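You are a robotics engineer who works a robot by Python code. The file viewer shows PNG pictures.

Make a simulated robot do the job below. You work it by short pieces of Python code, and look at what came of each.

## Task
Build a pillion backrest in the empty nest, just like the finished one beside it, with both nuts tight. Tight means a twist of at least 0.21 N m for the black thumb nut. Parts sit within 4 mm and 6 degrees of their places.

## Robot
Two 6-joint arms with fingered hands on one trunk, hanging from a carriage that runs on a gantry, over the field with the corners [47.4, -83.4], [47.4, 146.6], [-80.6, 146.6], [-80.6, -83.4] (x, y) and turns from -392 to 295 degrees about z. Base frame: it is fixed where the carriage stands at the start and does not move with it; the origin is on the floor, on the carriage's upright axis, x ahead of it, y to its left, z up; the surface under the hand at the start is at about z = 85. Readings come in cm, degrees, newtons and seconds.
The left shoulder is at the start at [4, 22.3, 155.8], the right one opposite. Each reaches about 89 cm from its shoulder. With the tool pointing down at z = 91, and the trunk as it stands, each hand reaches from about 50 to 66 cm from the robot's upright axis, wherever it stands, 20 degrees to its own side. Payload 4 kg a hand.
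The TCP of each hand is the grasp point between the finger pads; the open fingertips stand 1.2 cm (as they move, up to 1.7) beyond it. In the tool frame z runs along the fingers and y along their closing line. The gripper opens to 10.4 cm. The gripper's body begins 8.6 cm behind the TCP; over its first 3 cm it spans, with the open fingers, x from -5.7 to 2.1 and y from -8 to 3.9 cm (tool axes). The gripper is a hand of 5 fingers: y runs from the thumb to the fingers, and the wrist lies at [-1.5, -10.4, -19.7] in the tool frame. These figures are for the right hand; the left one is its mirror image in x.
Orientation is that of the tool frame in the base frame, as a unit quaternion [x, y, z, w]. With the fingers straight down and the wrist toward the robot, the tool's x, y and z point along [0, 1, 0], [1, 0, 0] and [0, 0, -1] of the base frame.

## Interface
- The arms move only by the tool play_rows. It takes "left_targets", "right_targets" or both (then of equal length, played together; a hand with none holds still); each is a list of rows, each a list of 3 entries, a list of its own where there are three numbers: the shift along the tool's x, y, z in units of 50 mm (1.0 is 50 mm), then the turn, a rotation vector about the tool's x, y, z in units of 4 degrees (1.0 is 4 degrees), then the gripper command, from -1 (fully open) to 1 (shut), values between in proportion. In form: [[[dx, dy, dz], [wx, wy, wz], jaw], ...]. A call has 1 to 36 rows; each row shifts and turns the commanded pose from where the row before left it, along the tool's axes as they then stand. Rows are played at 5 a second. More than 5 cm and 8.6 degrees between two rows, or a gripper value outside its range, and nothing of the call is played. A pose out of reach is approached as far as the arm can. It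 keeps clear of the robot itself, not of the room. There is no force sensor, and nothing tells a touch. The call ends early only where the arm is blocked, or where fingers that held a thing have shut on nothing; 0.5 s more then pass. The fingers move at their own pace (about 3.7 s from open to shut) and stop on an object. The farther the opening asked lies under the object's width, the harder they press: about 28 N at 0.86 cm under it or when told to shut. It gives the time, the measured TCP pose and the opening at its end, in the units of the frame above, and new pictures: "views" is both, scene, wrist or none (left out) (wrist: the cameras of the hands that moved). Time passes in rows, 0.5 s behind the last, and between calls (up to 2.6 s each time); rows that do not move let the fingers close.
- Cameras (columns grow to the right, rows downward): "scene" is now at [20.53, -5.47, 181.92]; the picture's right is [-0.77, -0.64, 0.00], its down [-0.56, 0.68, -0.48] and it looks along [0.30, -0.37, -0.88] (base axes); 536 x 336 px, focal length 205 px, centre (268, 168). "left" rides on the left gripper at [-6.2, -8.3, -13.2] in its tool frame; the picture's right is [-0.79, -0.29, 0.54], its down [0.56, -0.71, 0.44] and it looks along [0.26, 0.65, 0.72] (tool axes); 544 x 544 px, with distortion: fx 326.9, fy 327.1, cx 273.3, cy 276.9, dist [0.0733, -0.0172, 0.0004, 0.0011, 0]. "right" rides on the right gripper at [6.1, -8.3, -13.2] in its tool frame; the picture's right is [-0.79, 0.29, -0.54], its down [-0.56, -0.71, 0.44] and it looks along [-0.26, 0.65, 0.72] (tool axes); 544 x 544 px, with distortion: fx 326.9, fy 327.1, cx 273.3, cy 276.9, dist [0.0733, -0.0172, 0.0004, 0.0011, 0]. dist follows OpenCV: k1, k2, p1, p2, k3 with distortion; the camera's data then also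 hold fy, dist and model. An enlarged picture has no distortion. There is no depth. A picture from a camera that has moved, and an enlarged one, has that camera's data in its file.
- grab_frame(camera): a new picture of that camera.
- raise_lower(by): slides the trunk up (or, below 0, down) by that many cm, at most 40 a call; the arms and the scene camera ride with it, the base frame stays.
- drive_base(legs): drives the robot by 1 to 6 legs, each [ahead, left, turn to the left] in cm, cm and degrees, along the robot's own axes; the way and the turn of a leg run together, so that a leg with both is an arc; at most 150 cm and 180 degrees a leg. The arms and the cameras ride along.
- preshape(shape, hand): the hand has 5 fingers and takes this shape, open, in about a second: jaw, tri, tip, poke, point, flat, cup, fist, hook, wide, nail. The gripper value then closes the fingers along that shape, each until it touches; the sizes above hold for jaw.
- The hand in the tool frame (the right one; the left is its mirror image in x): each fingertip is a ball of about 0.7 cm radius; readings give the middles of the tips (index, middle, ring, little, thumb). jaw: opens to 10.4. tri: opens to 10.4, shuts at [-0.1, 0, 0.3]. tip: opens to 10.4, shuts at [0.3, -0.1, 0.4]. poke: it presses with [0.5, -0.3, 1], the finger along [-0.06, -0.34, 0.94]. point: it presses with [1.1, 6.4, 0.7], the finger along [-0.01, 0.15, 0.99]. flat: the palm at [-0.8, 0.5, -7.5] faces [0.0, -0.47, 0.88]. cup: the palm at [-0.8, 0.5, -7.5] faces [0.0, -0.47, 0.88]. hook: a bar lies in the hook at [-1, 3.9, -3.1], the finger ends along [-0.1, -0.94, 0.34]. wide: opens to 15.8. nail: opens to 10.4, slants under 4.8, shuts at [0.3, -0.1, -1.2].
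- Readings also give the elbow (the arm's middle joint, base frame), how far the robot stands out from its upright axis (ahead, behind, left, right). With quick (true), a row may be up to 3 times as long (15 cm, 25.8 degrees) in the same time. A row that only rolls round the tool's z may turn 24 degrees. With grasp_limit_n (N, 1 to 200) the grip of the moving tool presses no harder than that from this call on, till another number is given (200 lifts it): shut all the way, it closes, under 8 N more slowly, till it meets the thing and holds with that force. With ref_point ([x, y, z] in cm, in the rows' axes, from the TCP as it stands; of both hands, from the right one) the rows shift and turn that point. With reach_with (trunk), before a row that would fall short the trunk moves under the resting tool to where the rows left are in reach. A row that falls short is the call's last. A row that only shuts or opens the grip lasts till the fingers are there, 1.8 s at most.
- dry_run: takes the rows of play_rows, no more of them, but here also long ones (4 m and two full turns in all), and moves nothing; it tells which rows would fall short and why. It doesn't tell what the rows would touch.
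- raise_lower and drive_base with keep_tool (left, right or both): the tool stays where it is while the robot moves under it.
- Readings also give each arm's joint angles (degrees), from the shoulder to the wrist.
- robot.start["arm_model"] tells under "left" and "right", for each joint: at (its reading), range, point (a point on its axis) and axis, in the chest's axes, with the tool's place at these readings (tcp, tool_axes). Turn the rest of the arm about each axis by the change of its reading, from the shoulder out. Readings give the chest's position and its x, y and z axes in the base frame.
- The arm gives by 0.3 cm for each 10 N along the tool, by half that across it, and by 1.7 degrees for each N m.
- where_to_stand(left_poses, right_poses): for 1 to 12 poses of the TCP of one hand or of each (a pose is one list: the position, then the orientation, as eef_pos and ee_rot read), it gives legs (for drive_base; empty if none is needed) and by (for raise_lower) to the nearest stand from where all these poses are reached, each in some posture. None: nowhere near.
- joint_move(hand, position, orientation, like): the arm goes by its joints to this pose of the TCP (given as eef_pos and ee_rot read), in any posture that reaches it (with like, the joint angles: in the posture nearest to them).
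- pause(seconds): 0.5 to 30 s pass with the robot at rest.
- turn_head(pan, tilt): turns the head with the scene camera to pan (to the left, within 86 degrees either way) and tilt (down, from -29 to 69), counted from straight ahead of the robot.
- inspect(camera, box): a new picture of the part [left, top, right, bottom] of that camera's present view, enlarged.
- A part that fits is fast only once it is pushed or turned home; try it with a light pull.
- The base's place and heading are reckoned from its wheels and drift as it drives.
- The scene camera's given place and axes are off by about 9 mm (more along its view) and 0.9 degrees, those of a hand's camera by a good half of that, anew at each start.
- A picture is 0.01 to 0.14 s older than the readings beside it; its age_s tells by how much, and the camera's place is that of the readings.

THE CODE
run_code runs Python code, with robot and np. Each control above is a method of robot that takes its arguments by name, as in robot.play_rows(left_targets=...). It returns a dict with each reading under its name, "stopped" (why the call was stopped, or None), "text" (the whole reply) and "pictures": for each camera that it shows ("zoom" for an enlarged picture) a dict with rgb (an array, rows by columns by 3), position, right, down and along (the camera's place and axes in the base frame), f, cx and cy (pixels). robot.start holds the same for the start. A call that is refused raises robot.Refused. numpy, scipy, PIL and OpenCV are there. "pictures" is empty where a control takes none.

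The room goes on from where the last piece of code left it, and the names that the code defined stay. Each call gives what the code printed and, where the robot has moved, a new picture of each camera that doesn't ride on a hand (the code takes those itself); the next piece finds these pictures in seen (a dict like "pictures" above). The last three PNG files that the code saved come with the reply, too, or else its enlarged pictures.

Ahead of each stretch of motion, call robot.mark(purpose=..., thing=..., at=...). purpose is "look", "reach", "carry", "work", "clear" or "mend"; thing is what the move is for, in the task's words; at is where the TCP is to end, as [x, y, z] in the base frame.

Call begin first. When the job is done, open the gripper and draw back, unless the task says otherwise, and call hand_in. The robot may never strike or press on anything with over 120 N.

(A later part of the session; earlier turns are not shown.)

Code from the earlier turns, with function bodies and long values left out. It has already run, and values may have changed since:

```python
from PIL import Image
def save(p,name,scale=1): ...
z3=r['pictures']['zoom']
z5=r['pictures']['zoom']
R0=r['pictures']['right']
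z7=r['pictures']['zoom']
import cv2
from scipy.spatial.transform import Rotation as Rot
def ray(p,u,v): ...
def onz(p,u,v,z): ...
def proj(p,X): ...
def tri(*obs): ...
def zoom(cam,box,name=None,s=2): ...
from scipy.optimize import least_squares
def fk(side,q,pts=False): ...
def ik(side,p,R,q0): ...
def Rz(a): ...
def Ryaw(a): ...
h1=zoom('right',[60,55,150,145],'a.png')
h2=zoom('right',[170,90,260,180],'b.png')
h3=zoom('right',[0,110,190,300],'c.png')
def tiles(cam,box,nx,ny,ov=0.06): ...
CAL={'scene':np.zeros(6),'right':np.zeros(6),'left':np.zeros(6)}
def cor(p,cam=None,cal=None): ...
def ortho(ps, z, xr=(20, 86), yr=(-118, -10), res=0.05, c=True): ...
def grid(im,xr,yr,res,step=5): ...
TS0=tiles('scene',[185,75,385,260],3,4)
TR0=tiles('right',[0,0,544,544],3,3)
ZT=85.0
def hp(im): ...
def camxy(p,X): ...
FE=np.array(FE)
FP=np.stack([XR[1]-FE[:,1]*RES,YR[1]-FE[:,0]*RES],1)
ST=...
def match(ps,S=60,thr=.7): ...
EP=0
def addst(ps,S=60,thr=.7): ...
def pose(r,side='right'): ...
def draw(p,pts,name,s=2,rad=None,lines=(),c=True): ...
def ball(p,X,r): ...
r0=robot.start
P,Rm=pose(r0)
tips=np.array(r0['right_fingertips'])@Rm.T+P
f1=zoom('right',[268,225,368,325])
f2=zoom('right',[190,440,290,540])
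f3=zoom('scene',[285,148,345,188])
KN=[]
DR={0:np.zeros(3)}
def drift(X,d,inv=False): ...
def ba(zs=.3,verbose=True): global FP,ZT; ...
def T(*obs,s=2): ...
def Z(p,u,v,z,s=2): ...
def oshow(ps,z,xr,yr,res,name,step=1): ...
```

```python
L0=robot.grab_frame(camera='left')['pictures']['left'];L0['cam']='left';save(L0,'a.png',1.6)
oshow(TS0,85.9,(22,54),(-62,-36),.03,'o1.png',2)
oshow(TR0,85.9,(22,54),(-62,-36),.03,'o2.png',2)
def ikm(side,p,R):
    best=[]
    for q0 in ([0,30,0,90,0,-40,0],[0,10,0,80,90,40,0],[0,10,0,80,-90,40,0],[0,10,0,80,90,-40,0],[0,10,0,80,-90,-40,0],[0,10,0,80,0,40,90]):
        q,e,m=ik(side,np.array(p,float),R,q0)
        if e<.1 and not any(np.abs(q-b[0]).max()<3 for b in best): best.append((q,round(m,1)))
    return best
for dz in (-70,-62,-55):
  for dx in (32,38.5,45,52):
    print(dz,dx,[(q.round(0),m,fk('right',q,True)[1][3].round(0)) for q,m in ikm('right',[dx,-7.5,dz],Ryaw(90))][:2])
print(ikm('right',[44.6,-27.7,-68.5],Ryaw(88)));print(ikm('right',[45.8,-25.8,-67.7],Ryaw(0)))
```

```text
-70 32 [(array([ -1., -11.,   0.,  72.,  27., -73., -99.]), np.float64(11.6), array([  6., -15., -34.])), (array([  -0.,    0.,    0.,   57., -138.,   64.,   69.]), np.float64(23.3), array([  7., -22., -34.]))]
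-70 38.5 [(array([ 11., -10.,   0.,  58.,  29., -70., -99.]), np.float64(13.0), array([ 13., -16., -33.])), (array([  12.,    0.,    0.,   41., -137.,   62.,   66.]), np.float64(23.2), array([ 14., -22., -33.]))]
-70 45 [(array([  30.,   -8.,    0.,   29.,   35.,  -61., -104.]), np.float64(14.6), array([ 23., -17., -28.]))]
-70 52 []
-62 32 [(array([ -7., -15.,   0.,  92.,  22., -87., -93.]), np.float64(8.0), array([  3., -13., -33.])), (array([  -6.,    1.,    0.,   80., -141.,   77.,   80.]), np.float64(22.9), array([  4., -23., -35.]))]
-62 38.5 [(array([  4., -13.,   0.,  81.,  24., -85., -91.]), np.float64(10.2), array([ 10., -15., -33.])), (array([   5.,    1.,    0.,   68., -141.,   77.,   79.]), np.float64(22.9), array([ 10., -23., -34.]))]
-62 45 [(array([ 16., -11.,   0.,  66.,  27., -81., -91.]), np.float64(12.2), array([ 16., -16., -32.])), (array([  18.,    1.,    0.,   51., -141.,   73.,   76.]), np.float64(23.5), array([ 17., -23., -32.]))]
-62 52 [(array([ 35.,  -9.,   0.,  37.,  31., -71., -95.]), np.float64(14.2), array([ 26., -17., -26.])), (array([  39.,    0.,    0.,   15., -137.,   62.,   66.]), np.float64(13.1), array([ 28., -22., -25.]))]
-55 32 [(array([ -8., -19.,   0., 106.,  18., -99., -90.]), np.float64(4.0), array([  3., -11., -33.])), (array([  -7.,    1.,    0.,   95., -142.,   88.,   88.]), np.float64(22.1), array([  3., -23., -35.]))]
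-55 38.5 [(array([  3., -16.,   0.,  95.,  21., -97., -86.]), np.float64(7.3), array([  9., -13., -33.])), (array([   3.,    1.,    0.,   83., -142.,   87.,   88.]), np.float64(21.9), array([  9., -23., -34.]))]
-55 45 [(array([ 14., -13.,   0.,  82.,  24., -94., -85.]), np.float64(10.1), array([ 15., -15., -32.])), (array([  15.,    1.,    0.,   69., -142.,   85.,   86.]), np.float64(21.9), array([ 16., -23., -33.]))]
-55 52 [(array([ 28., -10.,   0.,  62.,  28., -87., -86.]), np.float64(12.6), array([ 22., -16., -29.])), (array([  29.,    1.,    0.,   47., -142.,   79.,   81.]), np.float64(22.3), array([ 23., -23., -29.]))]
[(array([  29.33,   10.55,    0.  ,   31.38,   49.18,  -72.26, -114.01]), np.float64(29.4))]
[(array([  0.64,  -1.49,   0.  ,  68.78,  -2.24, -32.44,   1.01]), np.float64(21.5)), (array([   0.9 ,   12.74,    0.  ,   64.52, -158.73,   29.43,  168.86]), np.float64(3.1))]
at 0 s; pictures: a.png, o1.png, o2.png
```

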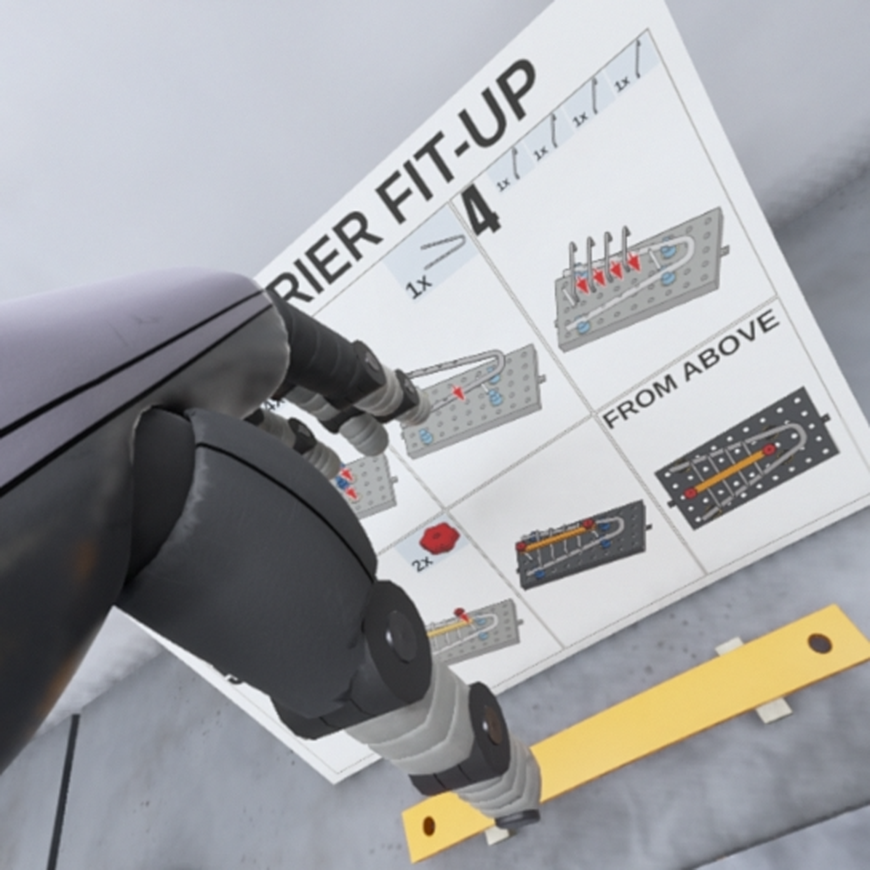

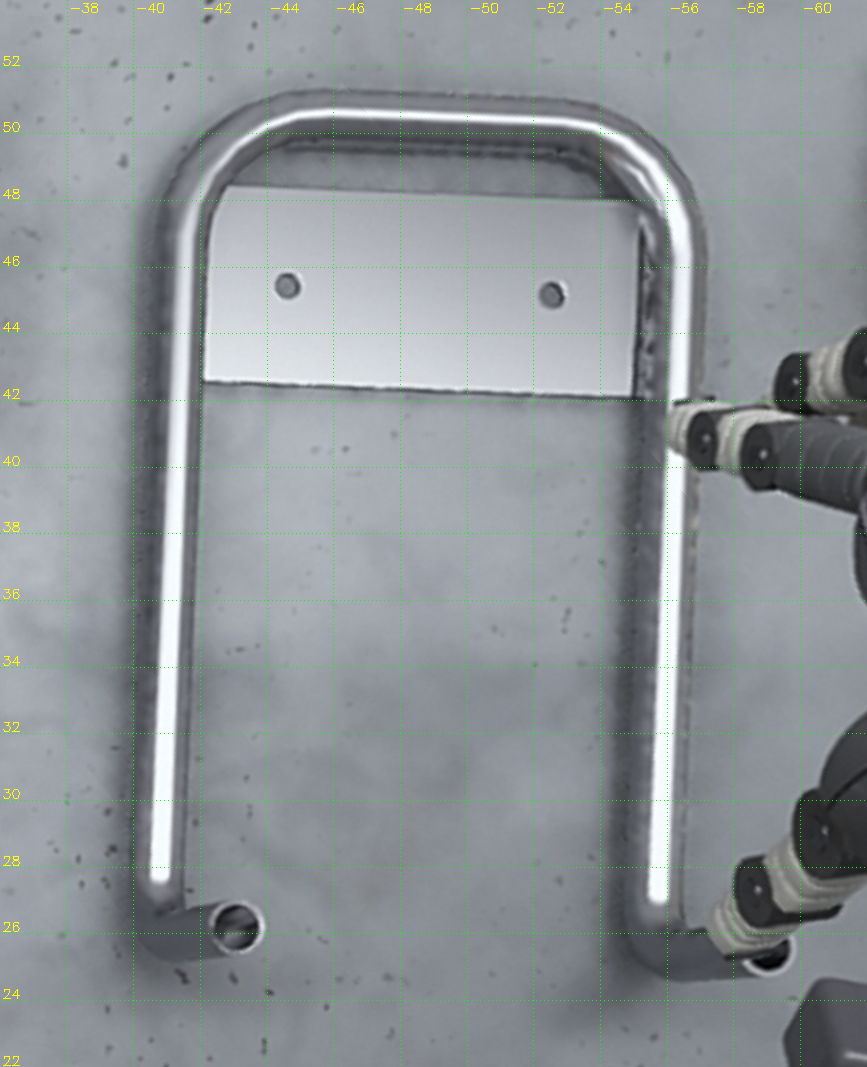

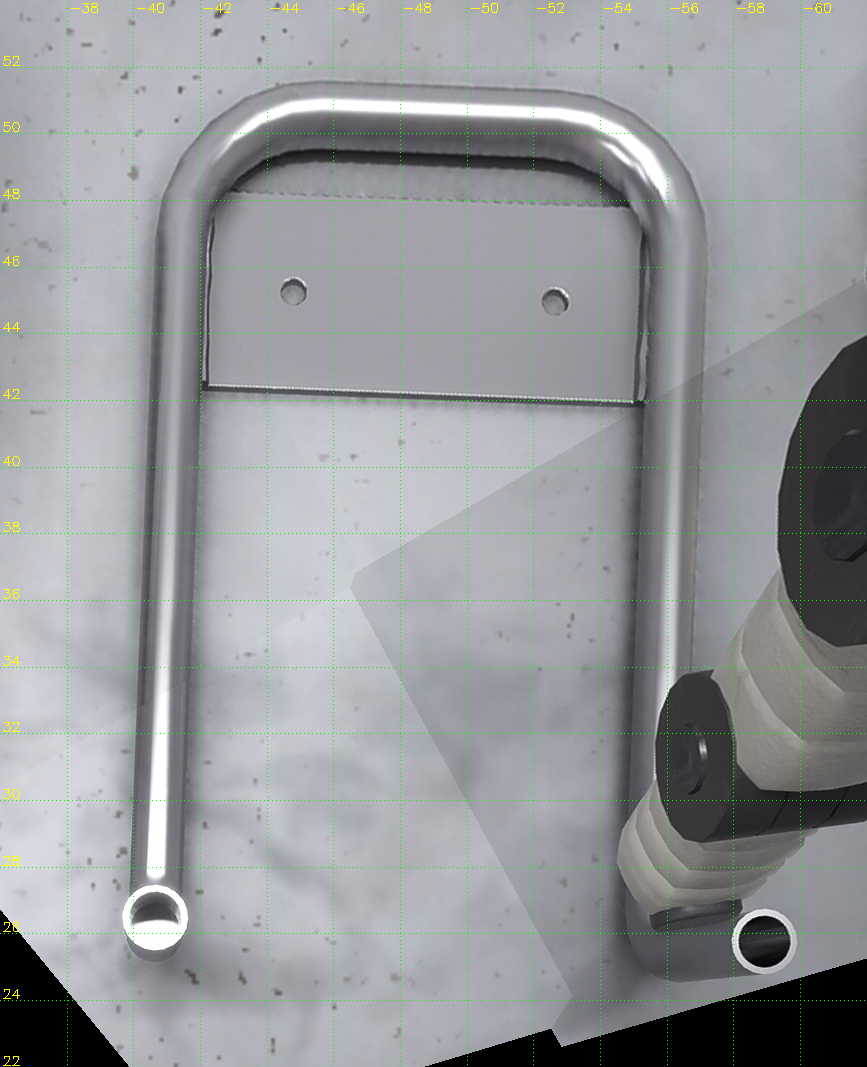

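```python
from scipy.spatial.transform import Slerp
print('board 4',tri((cor(z3),115,196),(L0,480/1.6,208/1.6)), 'board P',tri((cor(z3),124,166),(L0,520/1.6,85/1.6)))
CMD={s:list(pose(robot.start,s))+[-1.] for s in('left','right')}
LAST=robot.start
def segs(side,wps,start=None):
    p,R,j=start or CMD[side];D=[]
    for w in wps:
        p2=np.array(w.get('p',p),float);R2=w.get('R',R)
        D.append(w.get('n') or max(np.linalg.norm(p2-p)/w.get('v',4.0),np.degrees(Rot.from_matrix(R.T@R2).magnitude())/w.get('w',7.8),.3));p,R=p2,R2
    return np.array(D)
def plan(side,wps,sm=2.0,D=None,start=None):
    p,R,j=start or CMD[side];Ps=[np.array(p)];Rs=[R];Js=[j]
    if D is None:D=segs(side,wps,start)
    for w in wps: Ps.append(np.array(w.get('p',Ps[-1]),float));Rs.append(w.get('R',Rs[-1]));Js.append(w.get('j',Js[-1]))
    tk=np.r_[0,np.cumsum(D)];N=int(np.ceil(tk[-1]+sm-1e-6));sl=Slerp(tk,Rot.from_matrix(Rs));Ps=np.array(Ps);rows=[];pp,Rp=Ps[0],Rs[0]
    for k in range(1,N+1):
        ts=np.clip((tk[-1]+sm)*k/N-np.linspace(0,sm,21),0,tk[-1])
        pn=np.array([np.interp(ts,tk,Ps[:,i]).mean() for i in range(3)]);Rn=sl(ts).mean().as_matrix();jn=float(np.interp(ts[0],tk,Js))
        rows.append([(Rp.T@(pn-pp)/5).tolist(),(np.degrees(Rot.from_matrix(Rp.T@Rn).as_rotvec())/4).tolist(),float(np.clip(jn,-1,1))]);pp,Rp=pn,Rn
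    return rows,[pp,Rp,Js[-1]]
def yawof(R): return np.degrees(np.arctan2(R[1,1],R[0,1]))
def rep(r,sides=('right',)):
    global LAST;LAST=r
    print('t',r['time_s'],'stopped',r['stopped'],'base',r.get('robot x, y, heading'),'chest',r.get('chest position'))
    for s in sides:
        p,R=pose(r,s)
        print(s,'p',p,'yaw %.2f'%yawof(R),'err',p-CMD[s][0],np.degrees(Rot.from_matrix(R@CMD[s][1].T).as_rotvec()),'w',r[s+'_width'],'q',r[s+'_joint angles'])
        print('   tips',r[s+'_fingertips'])
def go(right=None,left=None,sm=2.0,dry=False,**kw):
    W={s:w for s,w in(('right',right),('left',left)) if w};a={};E={};D=None
    if len(W)==2 and len(right)==len(left): D=np.maximum(segs('right',right),segs('left',left))
    for s,w in W.items(): a[s+'_targets'],E[s]=plan(s,w,sm,D)
    n=max(len(v) for v in a.values())
    for v in a.values(): v+=[[[0,0,0],[0,0,0],v[-1][2]]]*(n-len(v))
    if dry:
        r=robot.dry_run(**a);print(n,'rows:',r['text']);return r
    r=robot.play_rows(**a,**kw)
    for s in W: CMD[s]=E[s]
    print(n,'rows');rep(r,tuple(W));return r
def jw(w,full=10.4): return 1-2*w/full
PADC=np.array([44.6,-27.68]);PADY=88.4
Rg=Ryaw(PADY);pg=np.r_[PADC,0]+Rg@np.array([0.5,0,0])
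go([dict(p=[pg[0],pg[1],97],R=Rg)],dry=True)
```

```text
board 4 (array([ 74.24,  34.93, 108.15]), [0.15, 0.15]) board P (array([ 75.92,  30.77, 110.39]), [0.16, 0.16])
14 rows: every row is in reach
right fingertips at the last pose, as now bent (base frame): [[43.1, -21.8, 96.7], [45.2, -21.8, 96.6], [47.3, -21.9, 97.0], [49.7, -22.3, 98.8], [43.9, -33.6, 96.8]]
at 0 s; pictures: scene
```

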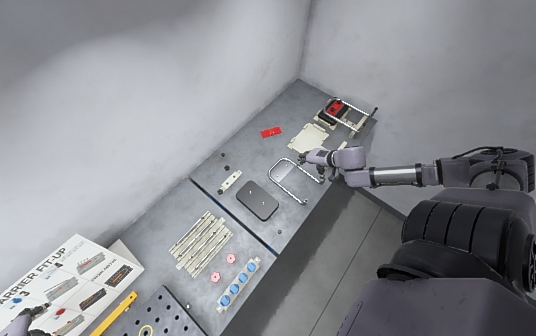

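```python
robot.mark(purpose='reach',thing='backrest pad',at=[float(pg[0]),float(pg[1]),87.3])
r=robot.preshape(shape='wide',hand='right');rep(r)
r=go([dict(p=[pg[0],pg[1],96],R=Rg)])
TR1=tiles('right',[0,0,544,544],2,2);TS1=tiles('scene',[185,75,385,260],3,4)
addst(TR1,S=25);ba()
R1=robot.grab_frame(camera='right')['pictures']['right'];save(R1,'a.png',2)
```

```text
t 0.9 stopped None base [-0.21, 0.47, -0.1] chest [0.1, 0.09, 155.85]
right p [ 30.91 -46.83 106.51] yaw -0.00 err [0.   0.01 0.  ] [0. 0. 0.] w 15.19 q [-49.0, 61.8, 0.0, 112.5, 8.5, -24.5, 54.0]
   tips [[1.42, 8.48, -1.51], [-0.96, 8.44, -1.35], [-3.37, 8.26, -1.79], [-5.92, 7.37, -3.45], [0.04, -8.36, -1.44]]
14 rows
t 4.2 stopped None base [-0.21, 0.47, -0.1] chest [0.09, 0.08, 155.85]
right p [ 44.07 -27.69  95.84] yaw 88.40 err [-0.03 -0.02 -0.16] [-0.11  0.23 -0.  ] w 15.52 q [14.7, 13.4, 0.0, 71.5, 49.9, -89.1, -94.0]
   tips [[1.41, 8.47, -1.72], [-0.98, 8.58, -1.64], [-3.38, 8.63, -1.98], [-5.97, 7.84, -3.98], [-0.01, -8.49, -1.41]]
right 19 matches; shift [-0.14  0.42] spread [0.31 0.24]
scene [-0.68  0.91 -0.88 -0.14  0.85 -0.18] sd [0.17 0.13 0.31 0.08 0.13 0.17]
right [-0.11 -0.31 -0.11  0.41 -0.33  0.09] sd [0.05 0.06 0.08 0.12 0.1  0.13]
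z 85.21 sd 0.15 drift {0: array([0., 0., 0.])}
med err [0.0, 0.006, 0.005] max station [0.   0.01 0.   0.02 0.02 0.01]
at 4 s; pictures: scene, a.png
```

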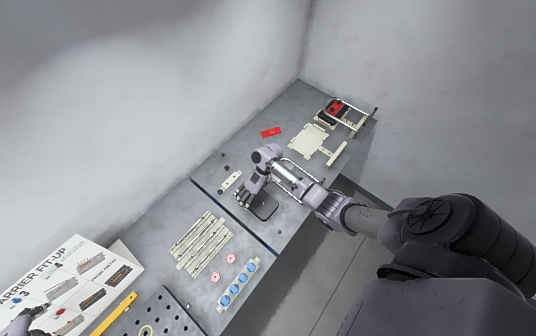

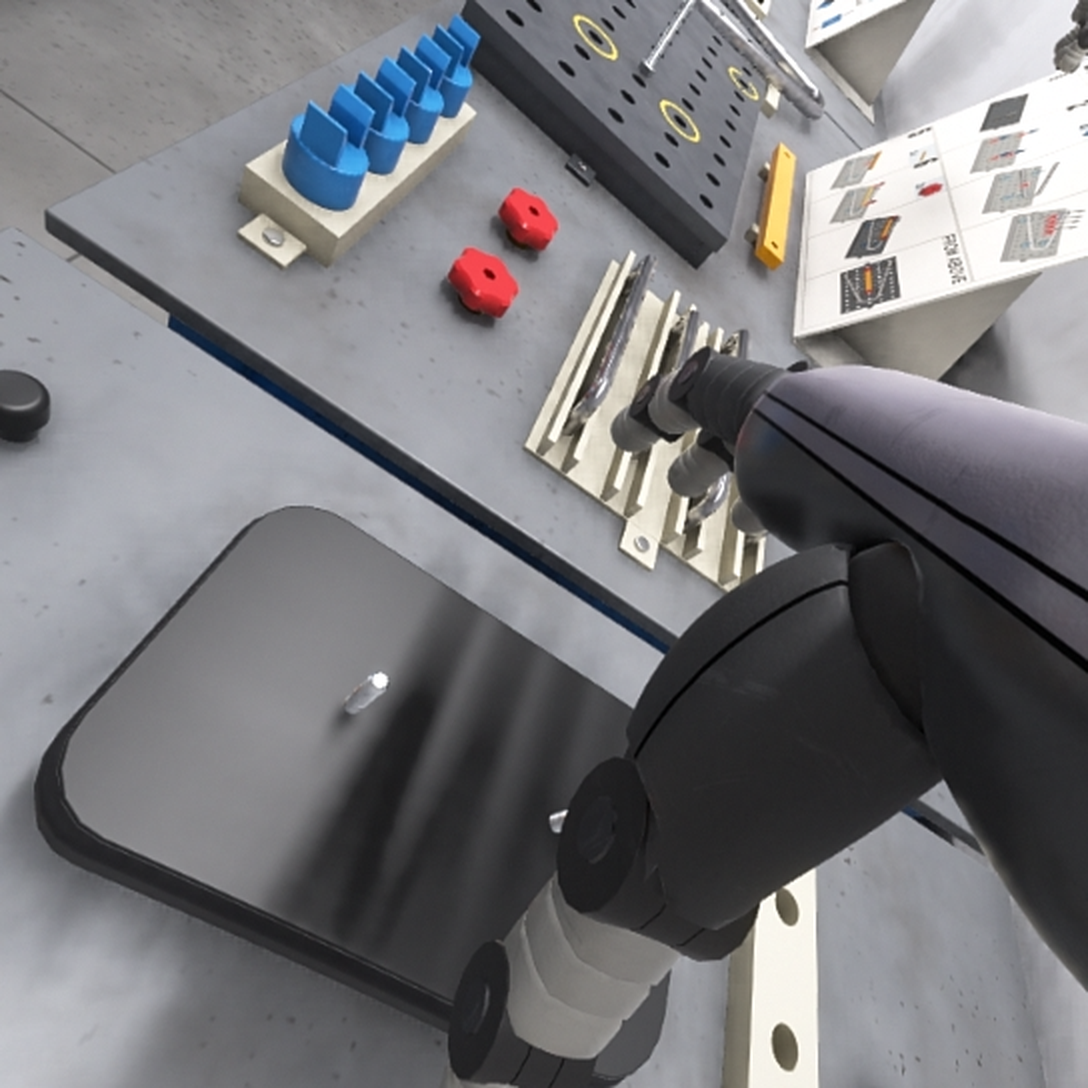

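```python
ST.pop();addst(TR1,S=10,thr=.65);ba()
print('stud1 top',T((z5,666,572),(h3,553,236)))
print('stud2 top',T((z7,135,551),(h3,203,468),(R1,380,681)))
print('stud1 base',T((z5,670,597),(h3,533,326)))
oshow(TS1,85.9,(24,56),(-90,-60),.03,'o3.png',2)
oshow(TR1,89.2,(32,60),(-42,-14),.025,'o2.png',2)
n1=zoom('scene',[283,118,353,172],'n1.png')
```

```text
right 17 matches; shift [-0.01  0.01] spread [0.01 0.01]
scene [-0.66  0.92 -0.86 -0.13  0.85 -0.17] sd [0.17 0.13 0.31 0.08 0.13 0.17]
right [-0.11 -0.31 -0.11  0.41 -0.32  0.1 ] sd [0.05 0.06 0.08 0.12 0.1  0.13]
z 85.22 sd 0.15 drift {0: array([0., 0., 0.])}
med err [0.0, 0.006, 0.004] max station [0.01 0.01 0.   0.02 0.02 0.02]
stud1 top (array([ 48.5 , -27.55,  91.54]), [0.01, 0.01])
stud2 top (array([ 40.49, -27.34,  91.62]), [0.06, 0.04, 0.04])
stud1 base (array([ 48.47, -27.52,  89.15]), [0.05, 0.05])
at 4 s; pictures: o3.png, o2.png, n1.png
```

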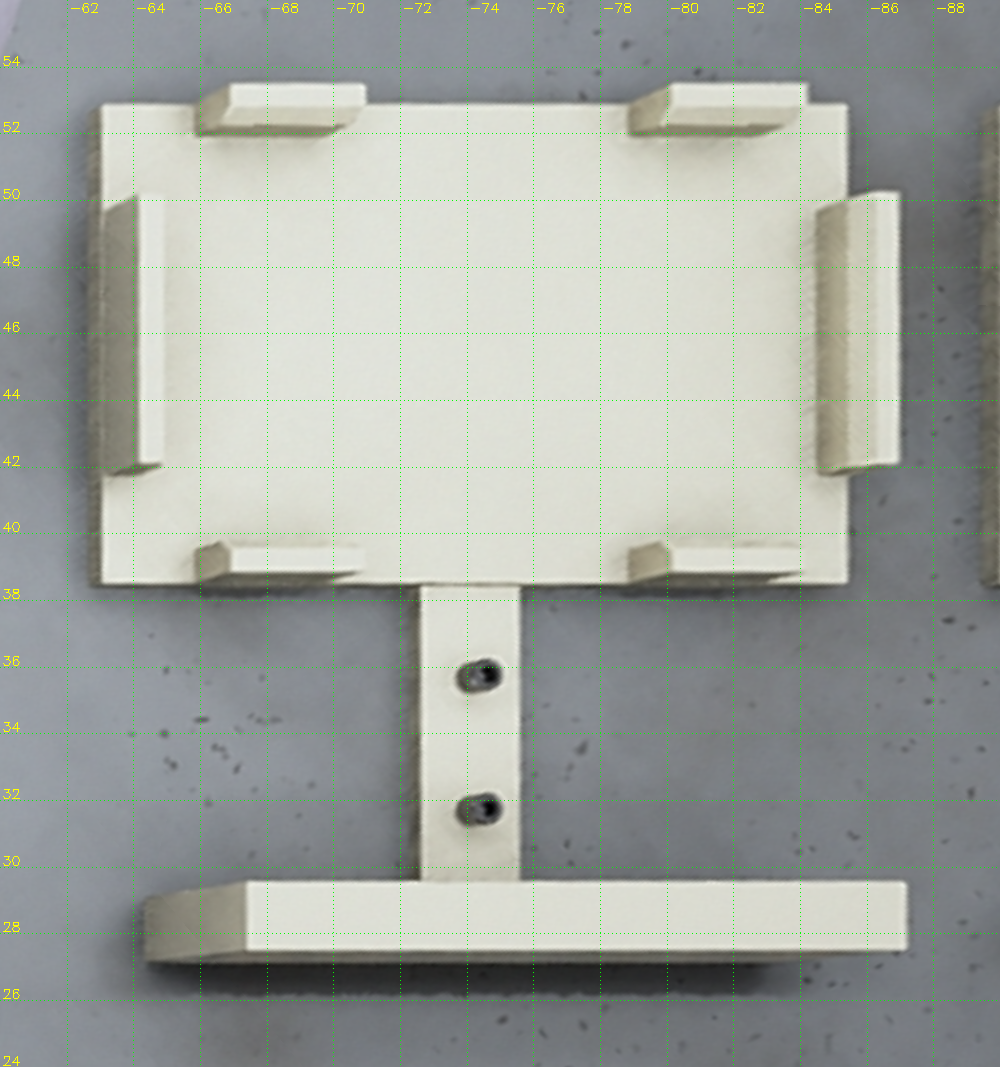

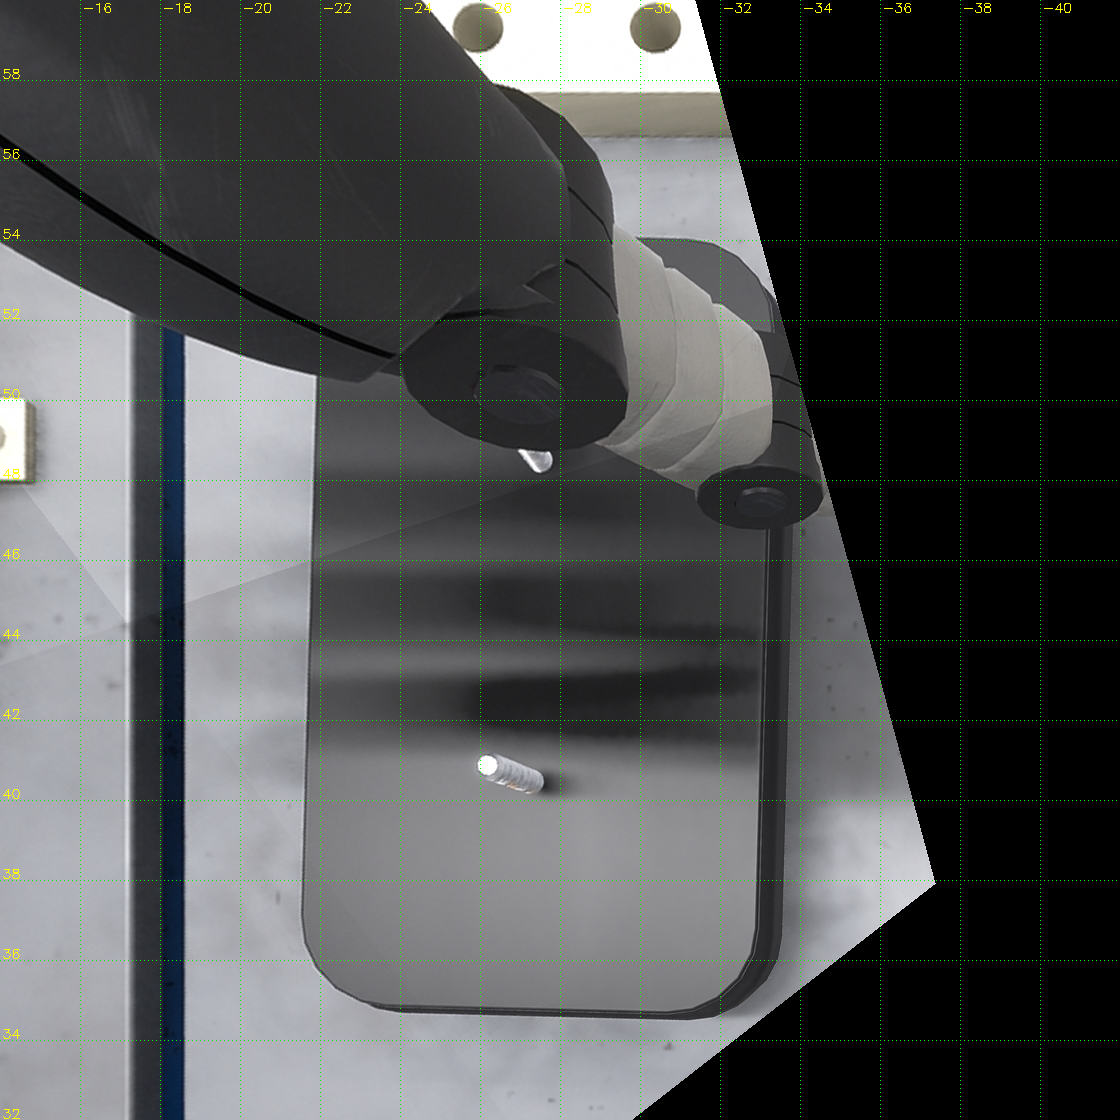

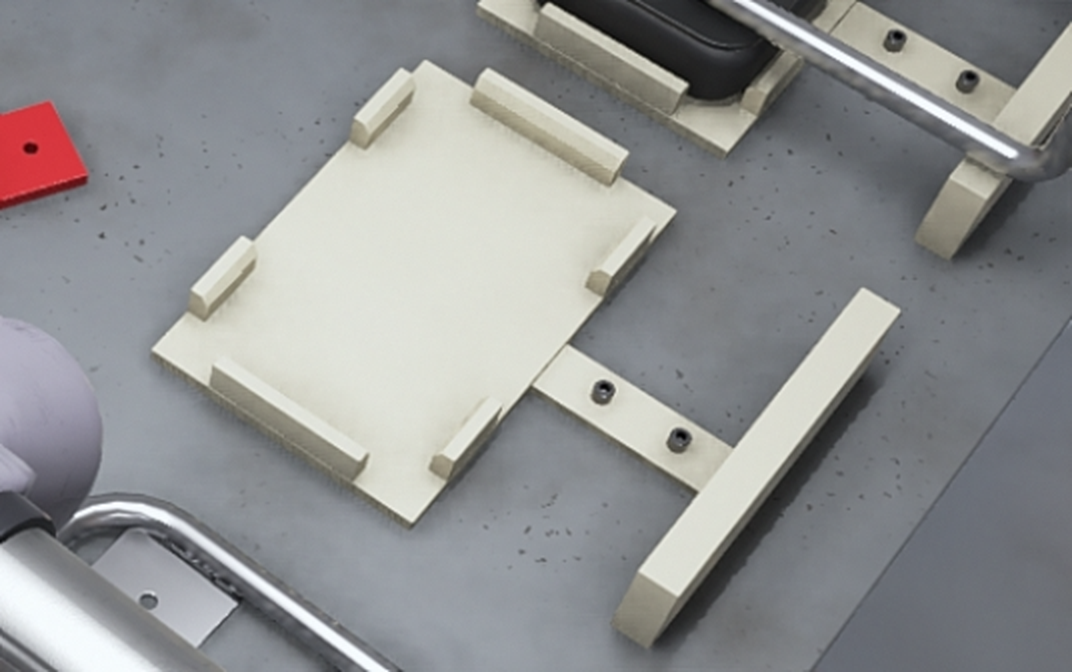

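```python
PADC=np.array([44.5,-27.45]);PADY=88.5
Rg=Ryaw(PADY);pg=np.r_[PADC,87.25]+Rg@np.array([0.5,0,0])
robot.mark(purpose='reach',thing='backrest pad',at=pg.tolist())
r=go([dict(p=pg,R=Rg,v=2.5,j=jw(14,15.8))])
def grip(j,sides=('right',),n=1,**kw):
    r=robot.play_rows(**{s+'_targets':[[[0,0,0],[0,0,0],float(j)]]*n for s in sides},**kw)
    for s in sides: CMD[s][2]=j
    rep(r,sides);return r
r=grip(jw(10.9,15.8))
R2=robot.grab_frame(camera='right')['pictures']['right'];save(R2,'a.png',2)
s2=zoom('scene',[220,165,300,225],'b.png')
```

```text
6 rows
t 5.9 stopped None base [-0.21, 0.48, -0.1] chest [0.11, 0.1, 155.87]
right p [ 44.   -27.32  87.36] yaw 88.28 err [-0.    0.12  0.11] [-0.57  0.12 -0.22] w 14.13 q [26.1, 10.2, 0.0, 37.6, 47.9, -73.9, -111.2]
   tips [[1.31, 7.51, -0.89], [-1.02, 7.7, -0.95], [-3.27, 7.66, -1.29], [-5.8, 7.06, -3.05], [0.14, -7.82, -1.07]]
t 7.2 stopped None base [-0.21, 0.47, -0.1] chest [0.11, 0.11, 155.85]
right p [ 43.95 -27.28  87.13] yaw 88.51 err [-0.05  0.16 -0.12] [-0.11  0.23  0.01] w 12.58 q [26.4, 10.4, 0.0, 36.6, 48.6, -73.8, -112.1]
   tips [[1.15, 6.65, -0.09], [-0.97, 6.52, -0.04], [-3.17, 6.28, -0.09], [-5.63, 5.86, -2.1], [0.02, -7.27, -0.48]]
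at 7 s; pictures: scene, a.png, b.png
```

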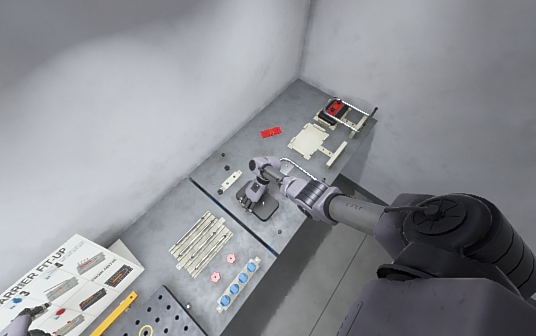

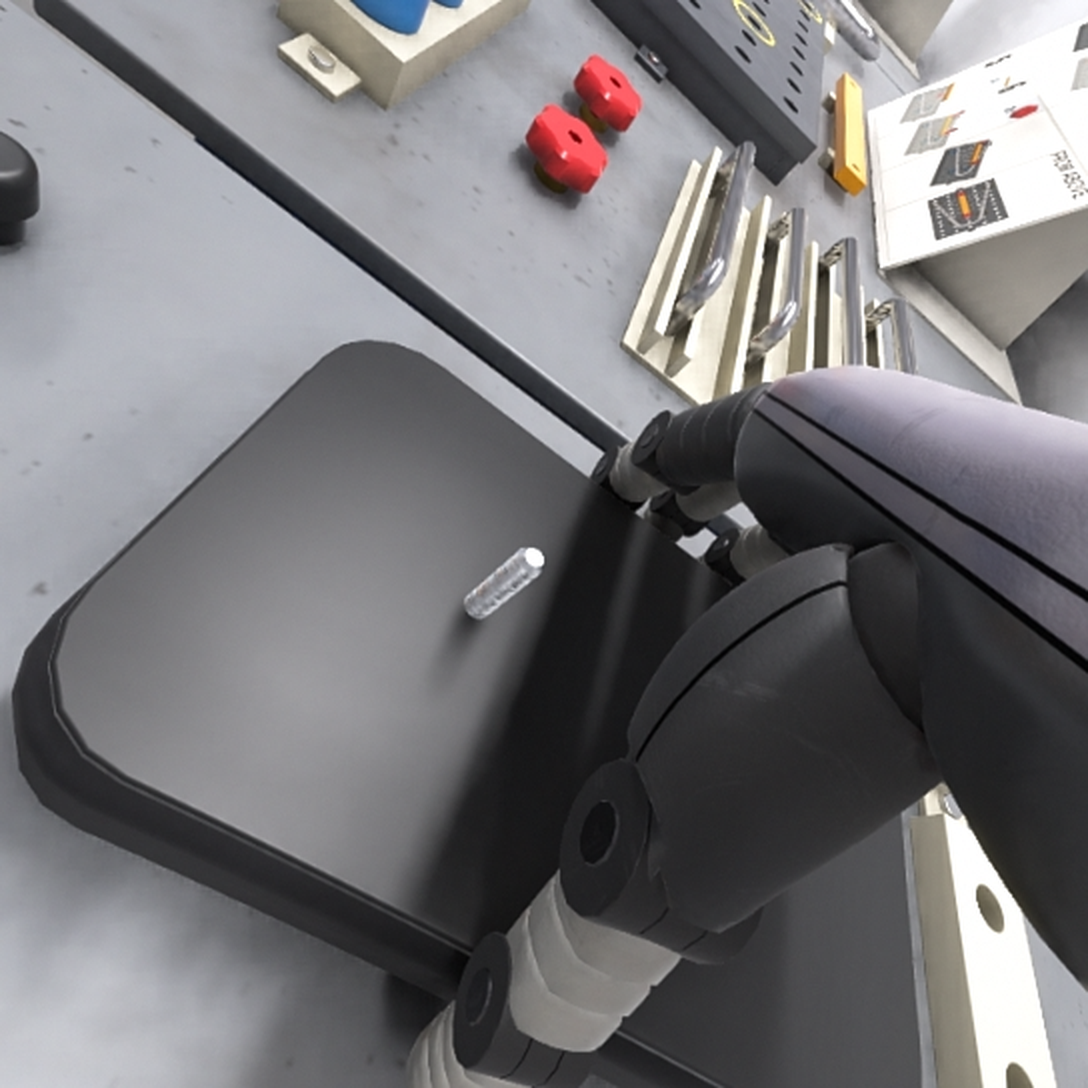

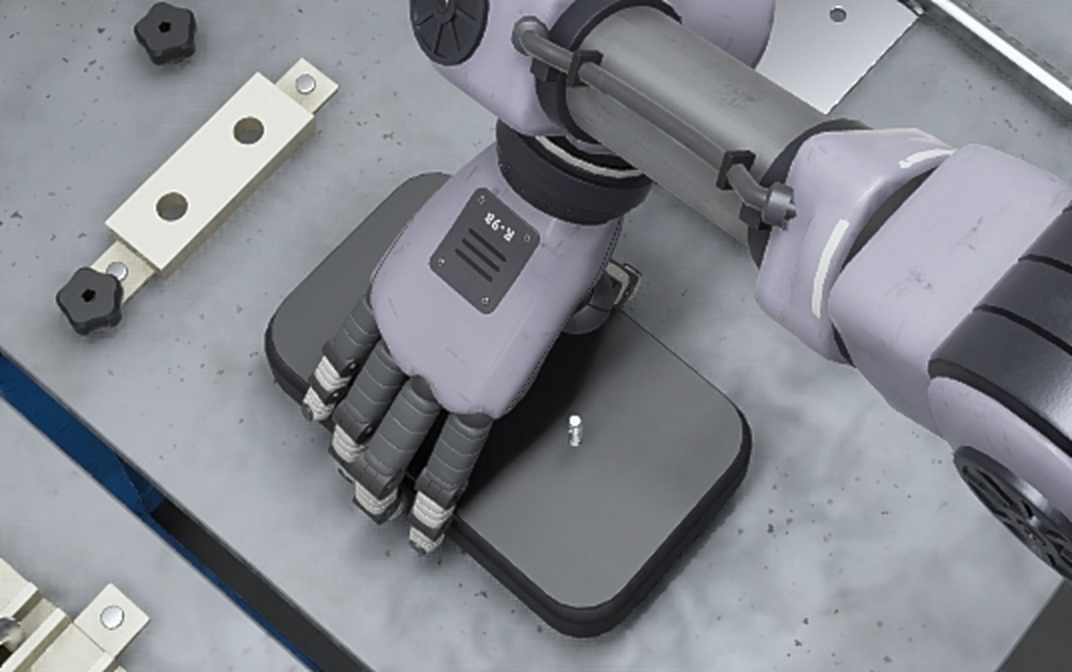

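```python
print('stud2 top',T((s2,575,420),(R2,534,559)),'base',T((s2,575,440),(R2,476,606)))
robot.mark(purpose='carry',thing='backrest pad',at=[45.7,-73.8,88.0])
r=go([dict(p=pg+[0,0,2],v=1.2),dict(p=pg+[0,0,11],v=3)])
R3=robot.grab_frame(camera='right')['pictures']['right'];save(R3,'a.png',2)
s3=zoom('scene',[215,165,295,225],'b.png')
```

```text
stud2 top (array([ 40.44, -27.37,  91.53]), [0.02, 0.02]) base (array([ 40.42, -27.32,  89.11]), [0.02, 0.02])
7 rows
t 9.1 stopped None base [-0.21, 0.47, -0.1] chest [0.09, 0.1, 155.85]
right p [ 43.81 -27.46  98.26] yaw 88.51 err [-0.19 -0.02  0.01] [-0.11  0.23  0.01] w 12.38 q [13.0, 14.1, 0.0, 78.2, 50.8, -92.2, -89.9]
   tips [[1.09, 6.24, -0.06], [-1.03, 6.18, 0.14], [-3.07, 6.22, -0.17], [-5.49, 5.81, -1.98], [-0.02, -7.08, -0.29]]
at 9 s; pictures: scene, a.png, b.png
```

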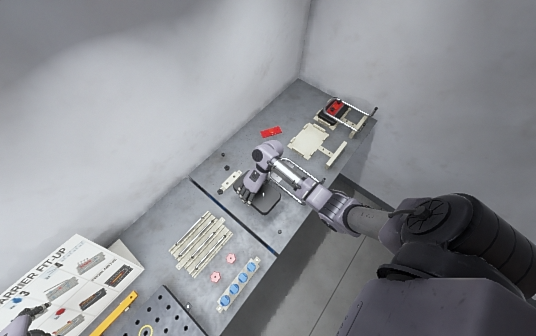

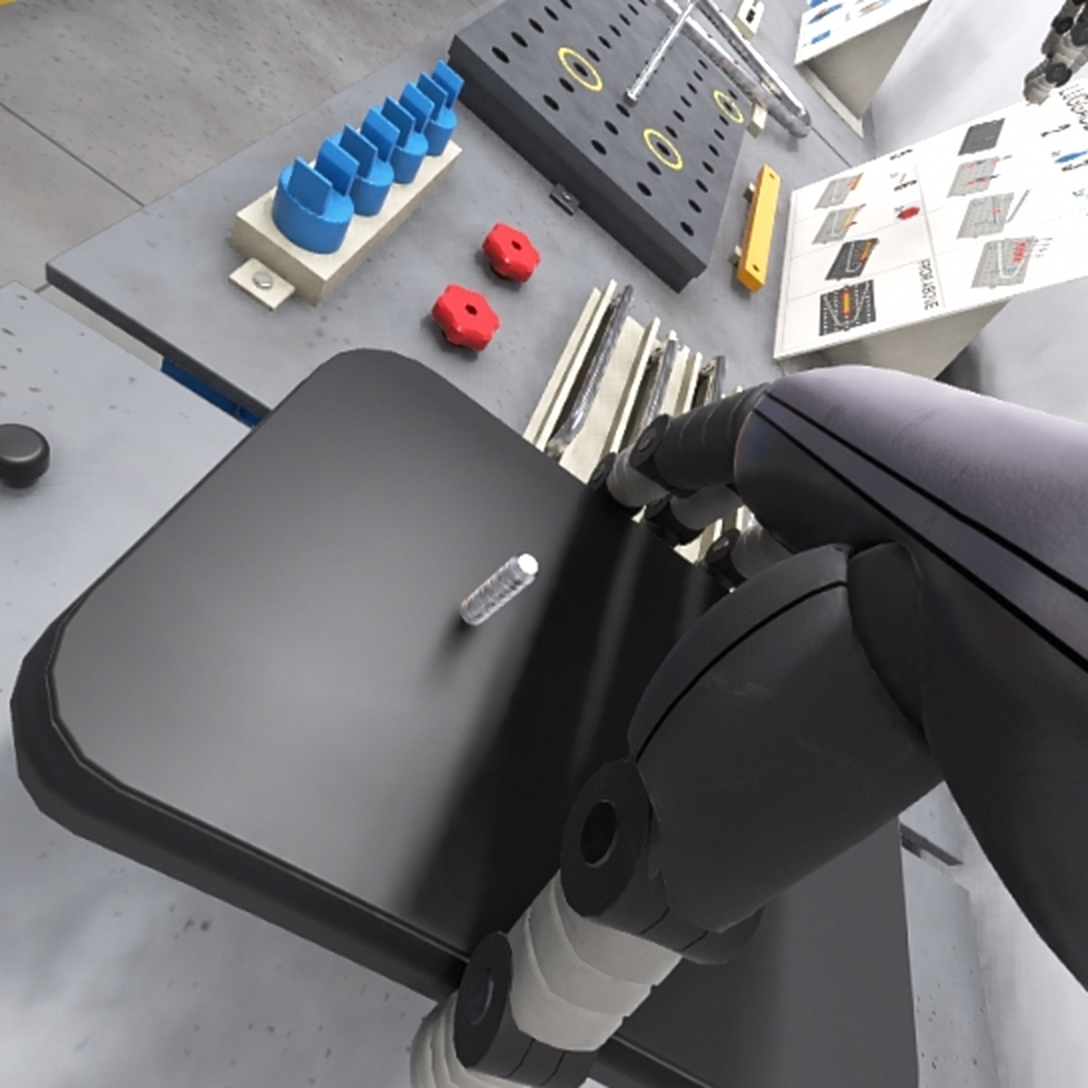

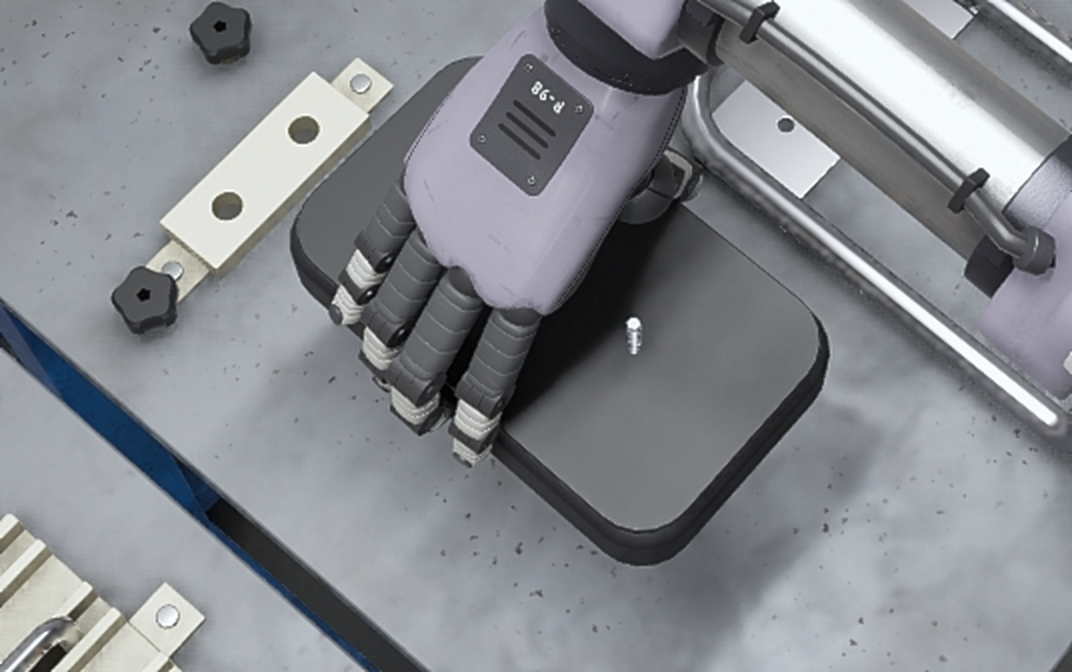

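```python
r=go(right=[dict(p=[38.5,-7.5,100],R=Ryaw(88)),dict(p=[38.5,-7.5,86.3])],left=[dict(p=[38.5,7.5,100],R=Ryaw(-92)),dict(p=[38.5,7.5,86.3])],dry=True)
r=go(right=[dict(p=[46,-25,96],R=Ryaw(0)),dict(p=[46,-25,87.5])],dry=True)
```

```text
18 rows: left hand would fall short: row 13, 14 (row 13: the arm would meet the robot's body; short by 1.2 cm and 2.0 degrees; another posture of the arm reaches the last pose; with reach_with the robot looks for a place from which the rows are in reach)
right hand would fall short: row 13, 14 (row 13: the arm would meet the robot's body; short by 1.4 cm and 0.0 degrees; another posture of the arm reaches the last pose; with reach_with the robot looks for a place from which the rows are in reach)
left fingertips at the last pose, as now bent (base frame): [[37.4, 1.7, 86.0], [39.5, 1.5, 85.9], [41.6, 1.5, 86.3], [44.0, 1.8, 88.1], [38.9, 13.4, 86.1]]
right fingertips at the last pose, as now bent (base frame): [[37.5, -1.2, 86.2], [39.6, -1.4, 86.1], [41.7, -1.5, 86.4], [44.1, -1.9, 88.2], [38.1, -14.7, 86.5]]
16 rows: every row is in reach
right fingertips at the last pose, as now bent (base frame): [[52.2, -23.9, 87.4], [52.1, -26.0, 87.3], [52.1, -28.1, 87.6], [51.7, -30.5, 89.5], [38.8, -25.0, 87.8]]
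at 9 s; pictures: scene
```

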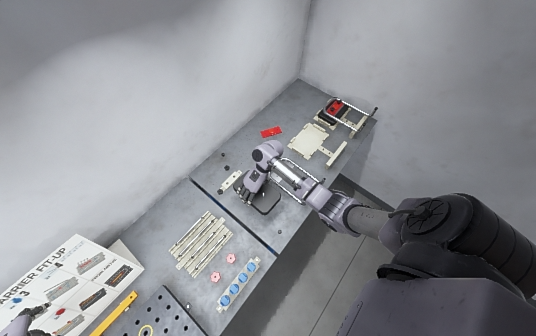

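```python
for x in (41,43,45):
    print(x);r=go(right=[dict(p=[x,-7.5,96],R=Ryaw(88)),dict(p=[x,-7.5,86.1])],left=[dict(p=[x,7.5,96],R=Ryaw(-92)),dict(p=[x,7.5,86.1])],dry=True,sm=.01)
```

```text
41
15 rows: left hand would fall short: row 13 (row 13: the arm would meet the robot's body; short by 2.6 cm and 3.0 degrees; another posture of the arm reaches the last pose; with reach_with the robot looks for a place from which the rows are in reach)
right hand would fall short: row 12, 13 (row 12: the arm would meet the robot's body; short by 0.4 cm and 0.0 degrees; another posture of the arm reaches the last pose; with reach_with the robot looks for a place from which the rows are in reach)
left fingertips at the last pose, as now bent (base frame): [[39.8, 1.7, 85.8], [41.9, 1.5, 85.7], [44.0, 1.5, 86.1], [46.4, 1.8, 87.9], [41.3, 13.4, 85.9]]
right fingertips at the last pose, as now bent (base frame): [[40.0, -1.2, 86.0], [42.1, -1.4, 85.9], [44.2, -1.4, 86.2], [46.6, -1.9, 88.0], [40.6, -14.6, 86.4]]
43
15 rows: left hand would fall short: row 13 (row 13: the arm would meet the robot's body; short by 0.9 cm and 1.0 degrees; another posture of the arm reaches the last pose; with reach_with the robot looks for a place from which the rows are in reach)
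left fingertips at the last pose, as now bent (base frame): [[41.8, 1.7, 85.8], [43.9, 1.6, 85.7], [46.0, 1.5, 86.1], [48.4, 1.8, 87.9], [43.3, 13.4, 85.9]]
right fingertips at the last pose, as now bent (base frame): [[42.0, -1.1, 86.0], [44.1, -1.3, 85.9], [46.2, -1.4, 86.2], [48.6, -1.9, 88.0], [42.7, -14.6, 86.4]]
45
15 rows: every row is in reach
left fingertips at the last pose, as now bent (base frame): [[43.8, 1.7, 85.8], [45.9, 1.5, 85.7], [48.0, 1.5, 86.1], [50.4, 1.8, 87.9], [45.3, 13.4, 85.9]]
right fingertips at the last pose, as now bent (base frame): [[44.0, -1.2, 86.0], [46.1, -1.4, 85.9], [48.2, -1.4, 86.2], [50.6, -1.9, 88.0], [44.7, -14.6, 86.3]]
at 9 s; pictures: scene
```

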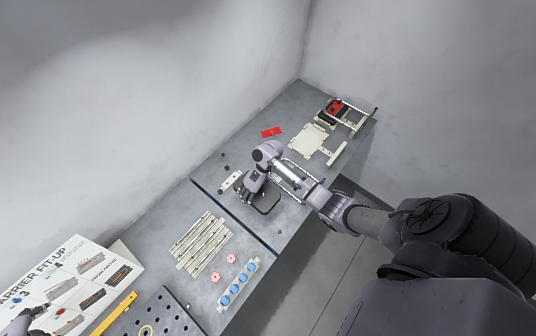

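```python
robot.mark(purpose='carry',thing='backrest pad',at=[45.7,-73.8,88.0])
def chest(r):
    return np.array(r['chest position'],float),np.array(r['chest axes'],float).T
def drive(legs):
    global EP
    old={s:pose(LAST,s) for s in CMD}
    r=robot.drive_base(legs=[[float(v) for v in l] for l in legs])
    for s in CMD:
        p,R=pose(r,s);dR=Rz(yawof(R)-yawof(old[s][1]))
        CMD[s][0]=p+dR@(CMD[s][0]-old[s][0]);CMD[s][1]=dR@CMD[s][1]
    EP+=1;rep(r,('right','left'));print(r['stands out']);return r
r=drive([[-6.5,-48.6,0]])
save(r['pictures']['scene'],'a.png',3)
```

```text
t 12.7 stopped None base [-6.63, -48.83, 0.3] chest [-6.46, -48.84, 155.72]
right p [ 37.5  -76.13  98.26] yaw 88.62 err [-0.19 -0.02  0.01] [0.   0.23 0.01] w 12.35 q [13.0, 14.1, 0.0, 78.1, 50.8, -92.2, -90.0]
   tips [[1.09, 6.24, -0.06], [-1.03, 6.18, 0.14], [-3.08, 6.15, -0.02], [-5.51, 5.54, -2.05], [-0.03, -7.01, -0.29]]
left p [ 52.46  -6.12 109.3 ] yaw 0.32 err [-0.02  0.02  0.01] [ 0. -0. -0.] w 10.35 q [21.2, 20.6, 0.0, 78.0, 22.4, -63.0, -4.7]
   tips [[-1.15, 5.81, 0.29], [1.03, 5.96, 0.35], [3.01, 5.91, 0.0], [5.55, 5.51, -1.8], [0.03, -5.87, 0.2]]
[66.8, 9.4, 48.7, 42.9]
at 13 s; pictures: scene, a.png
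```

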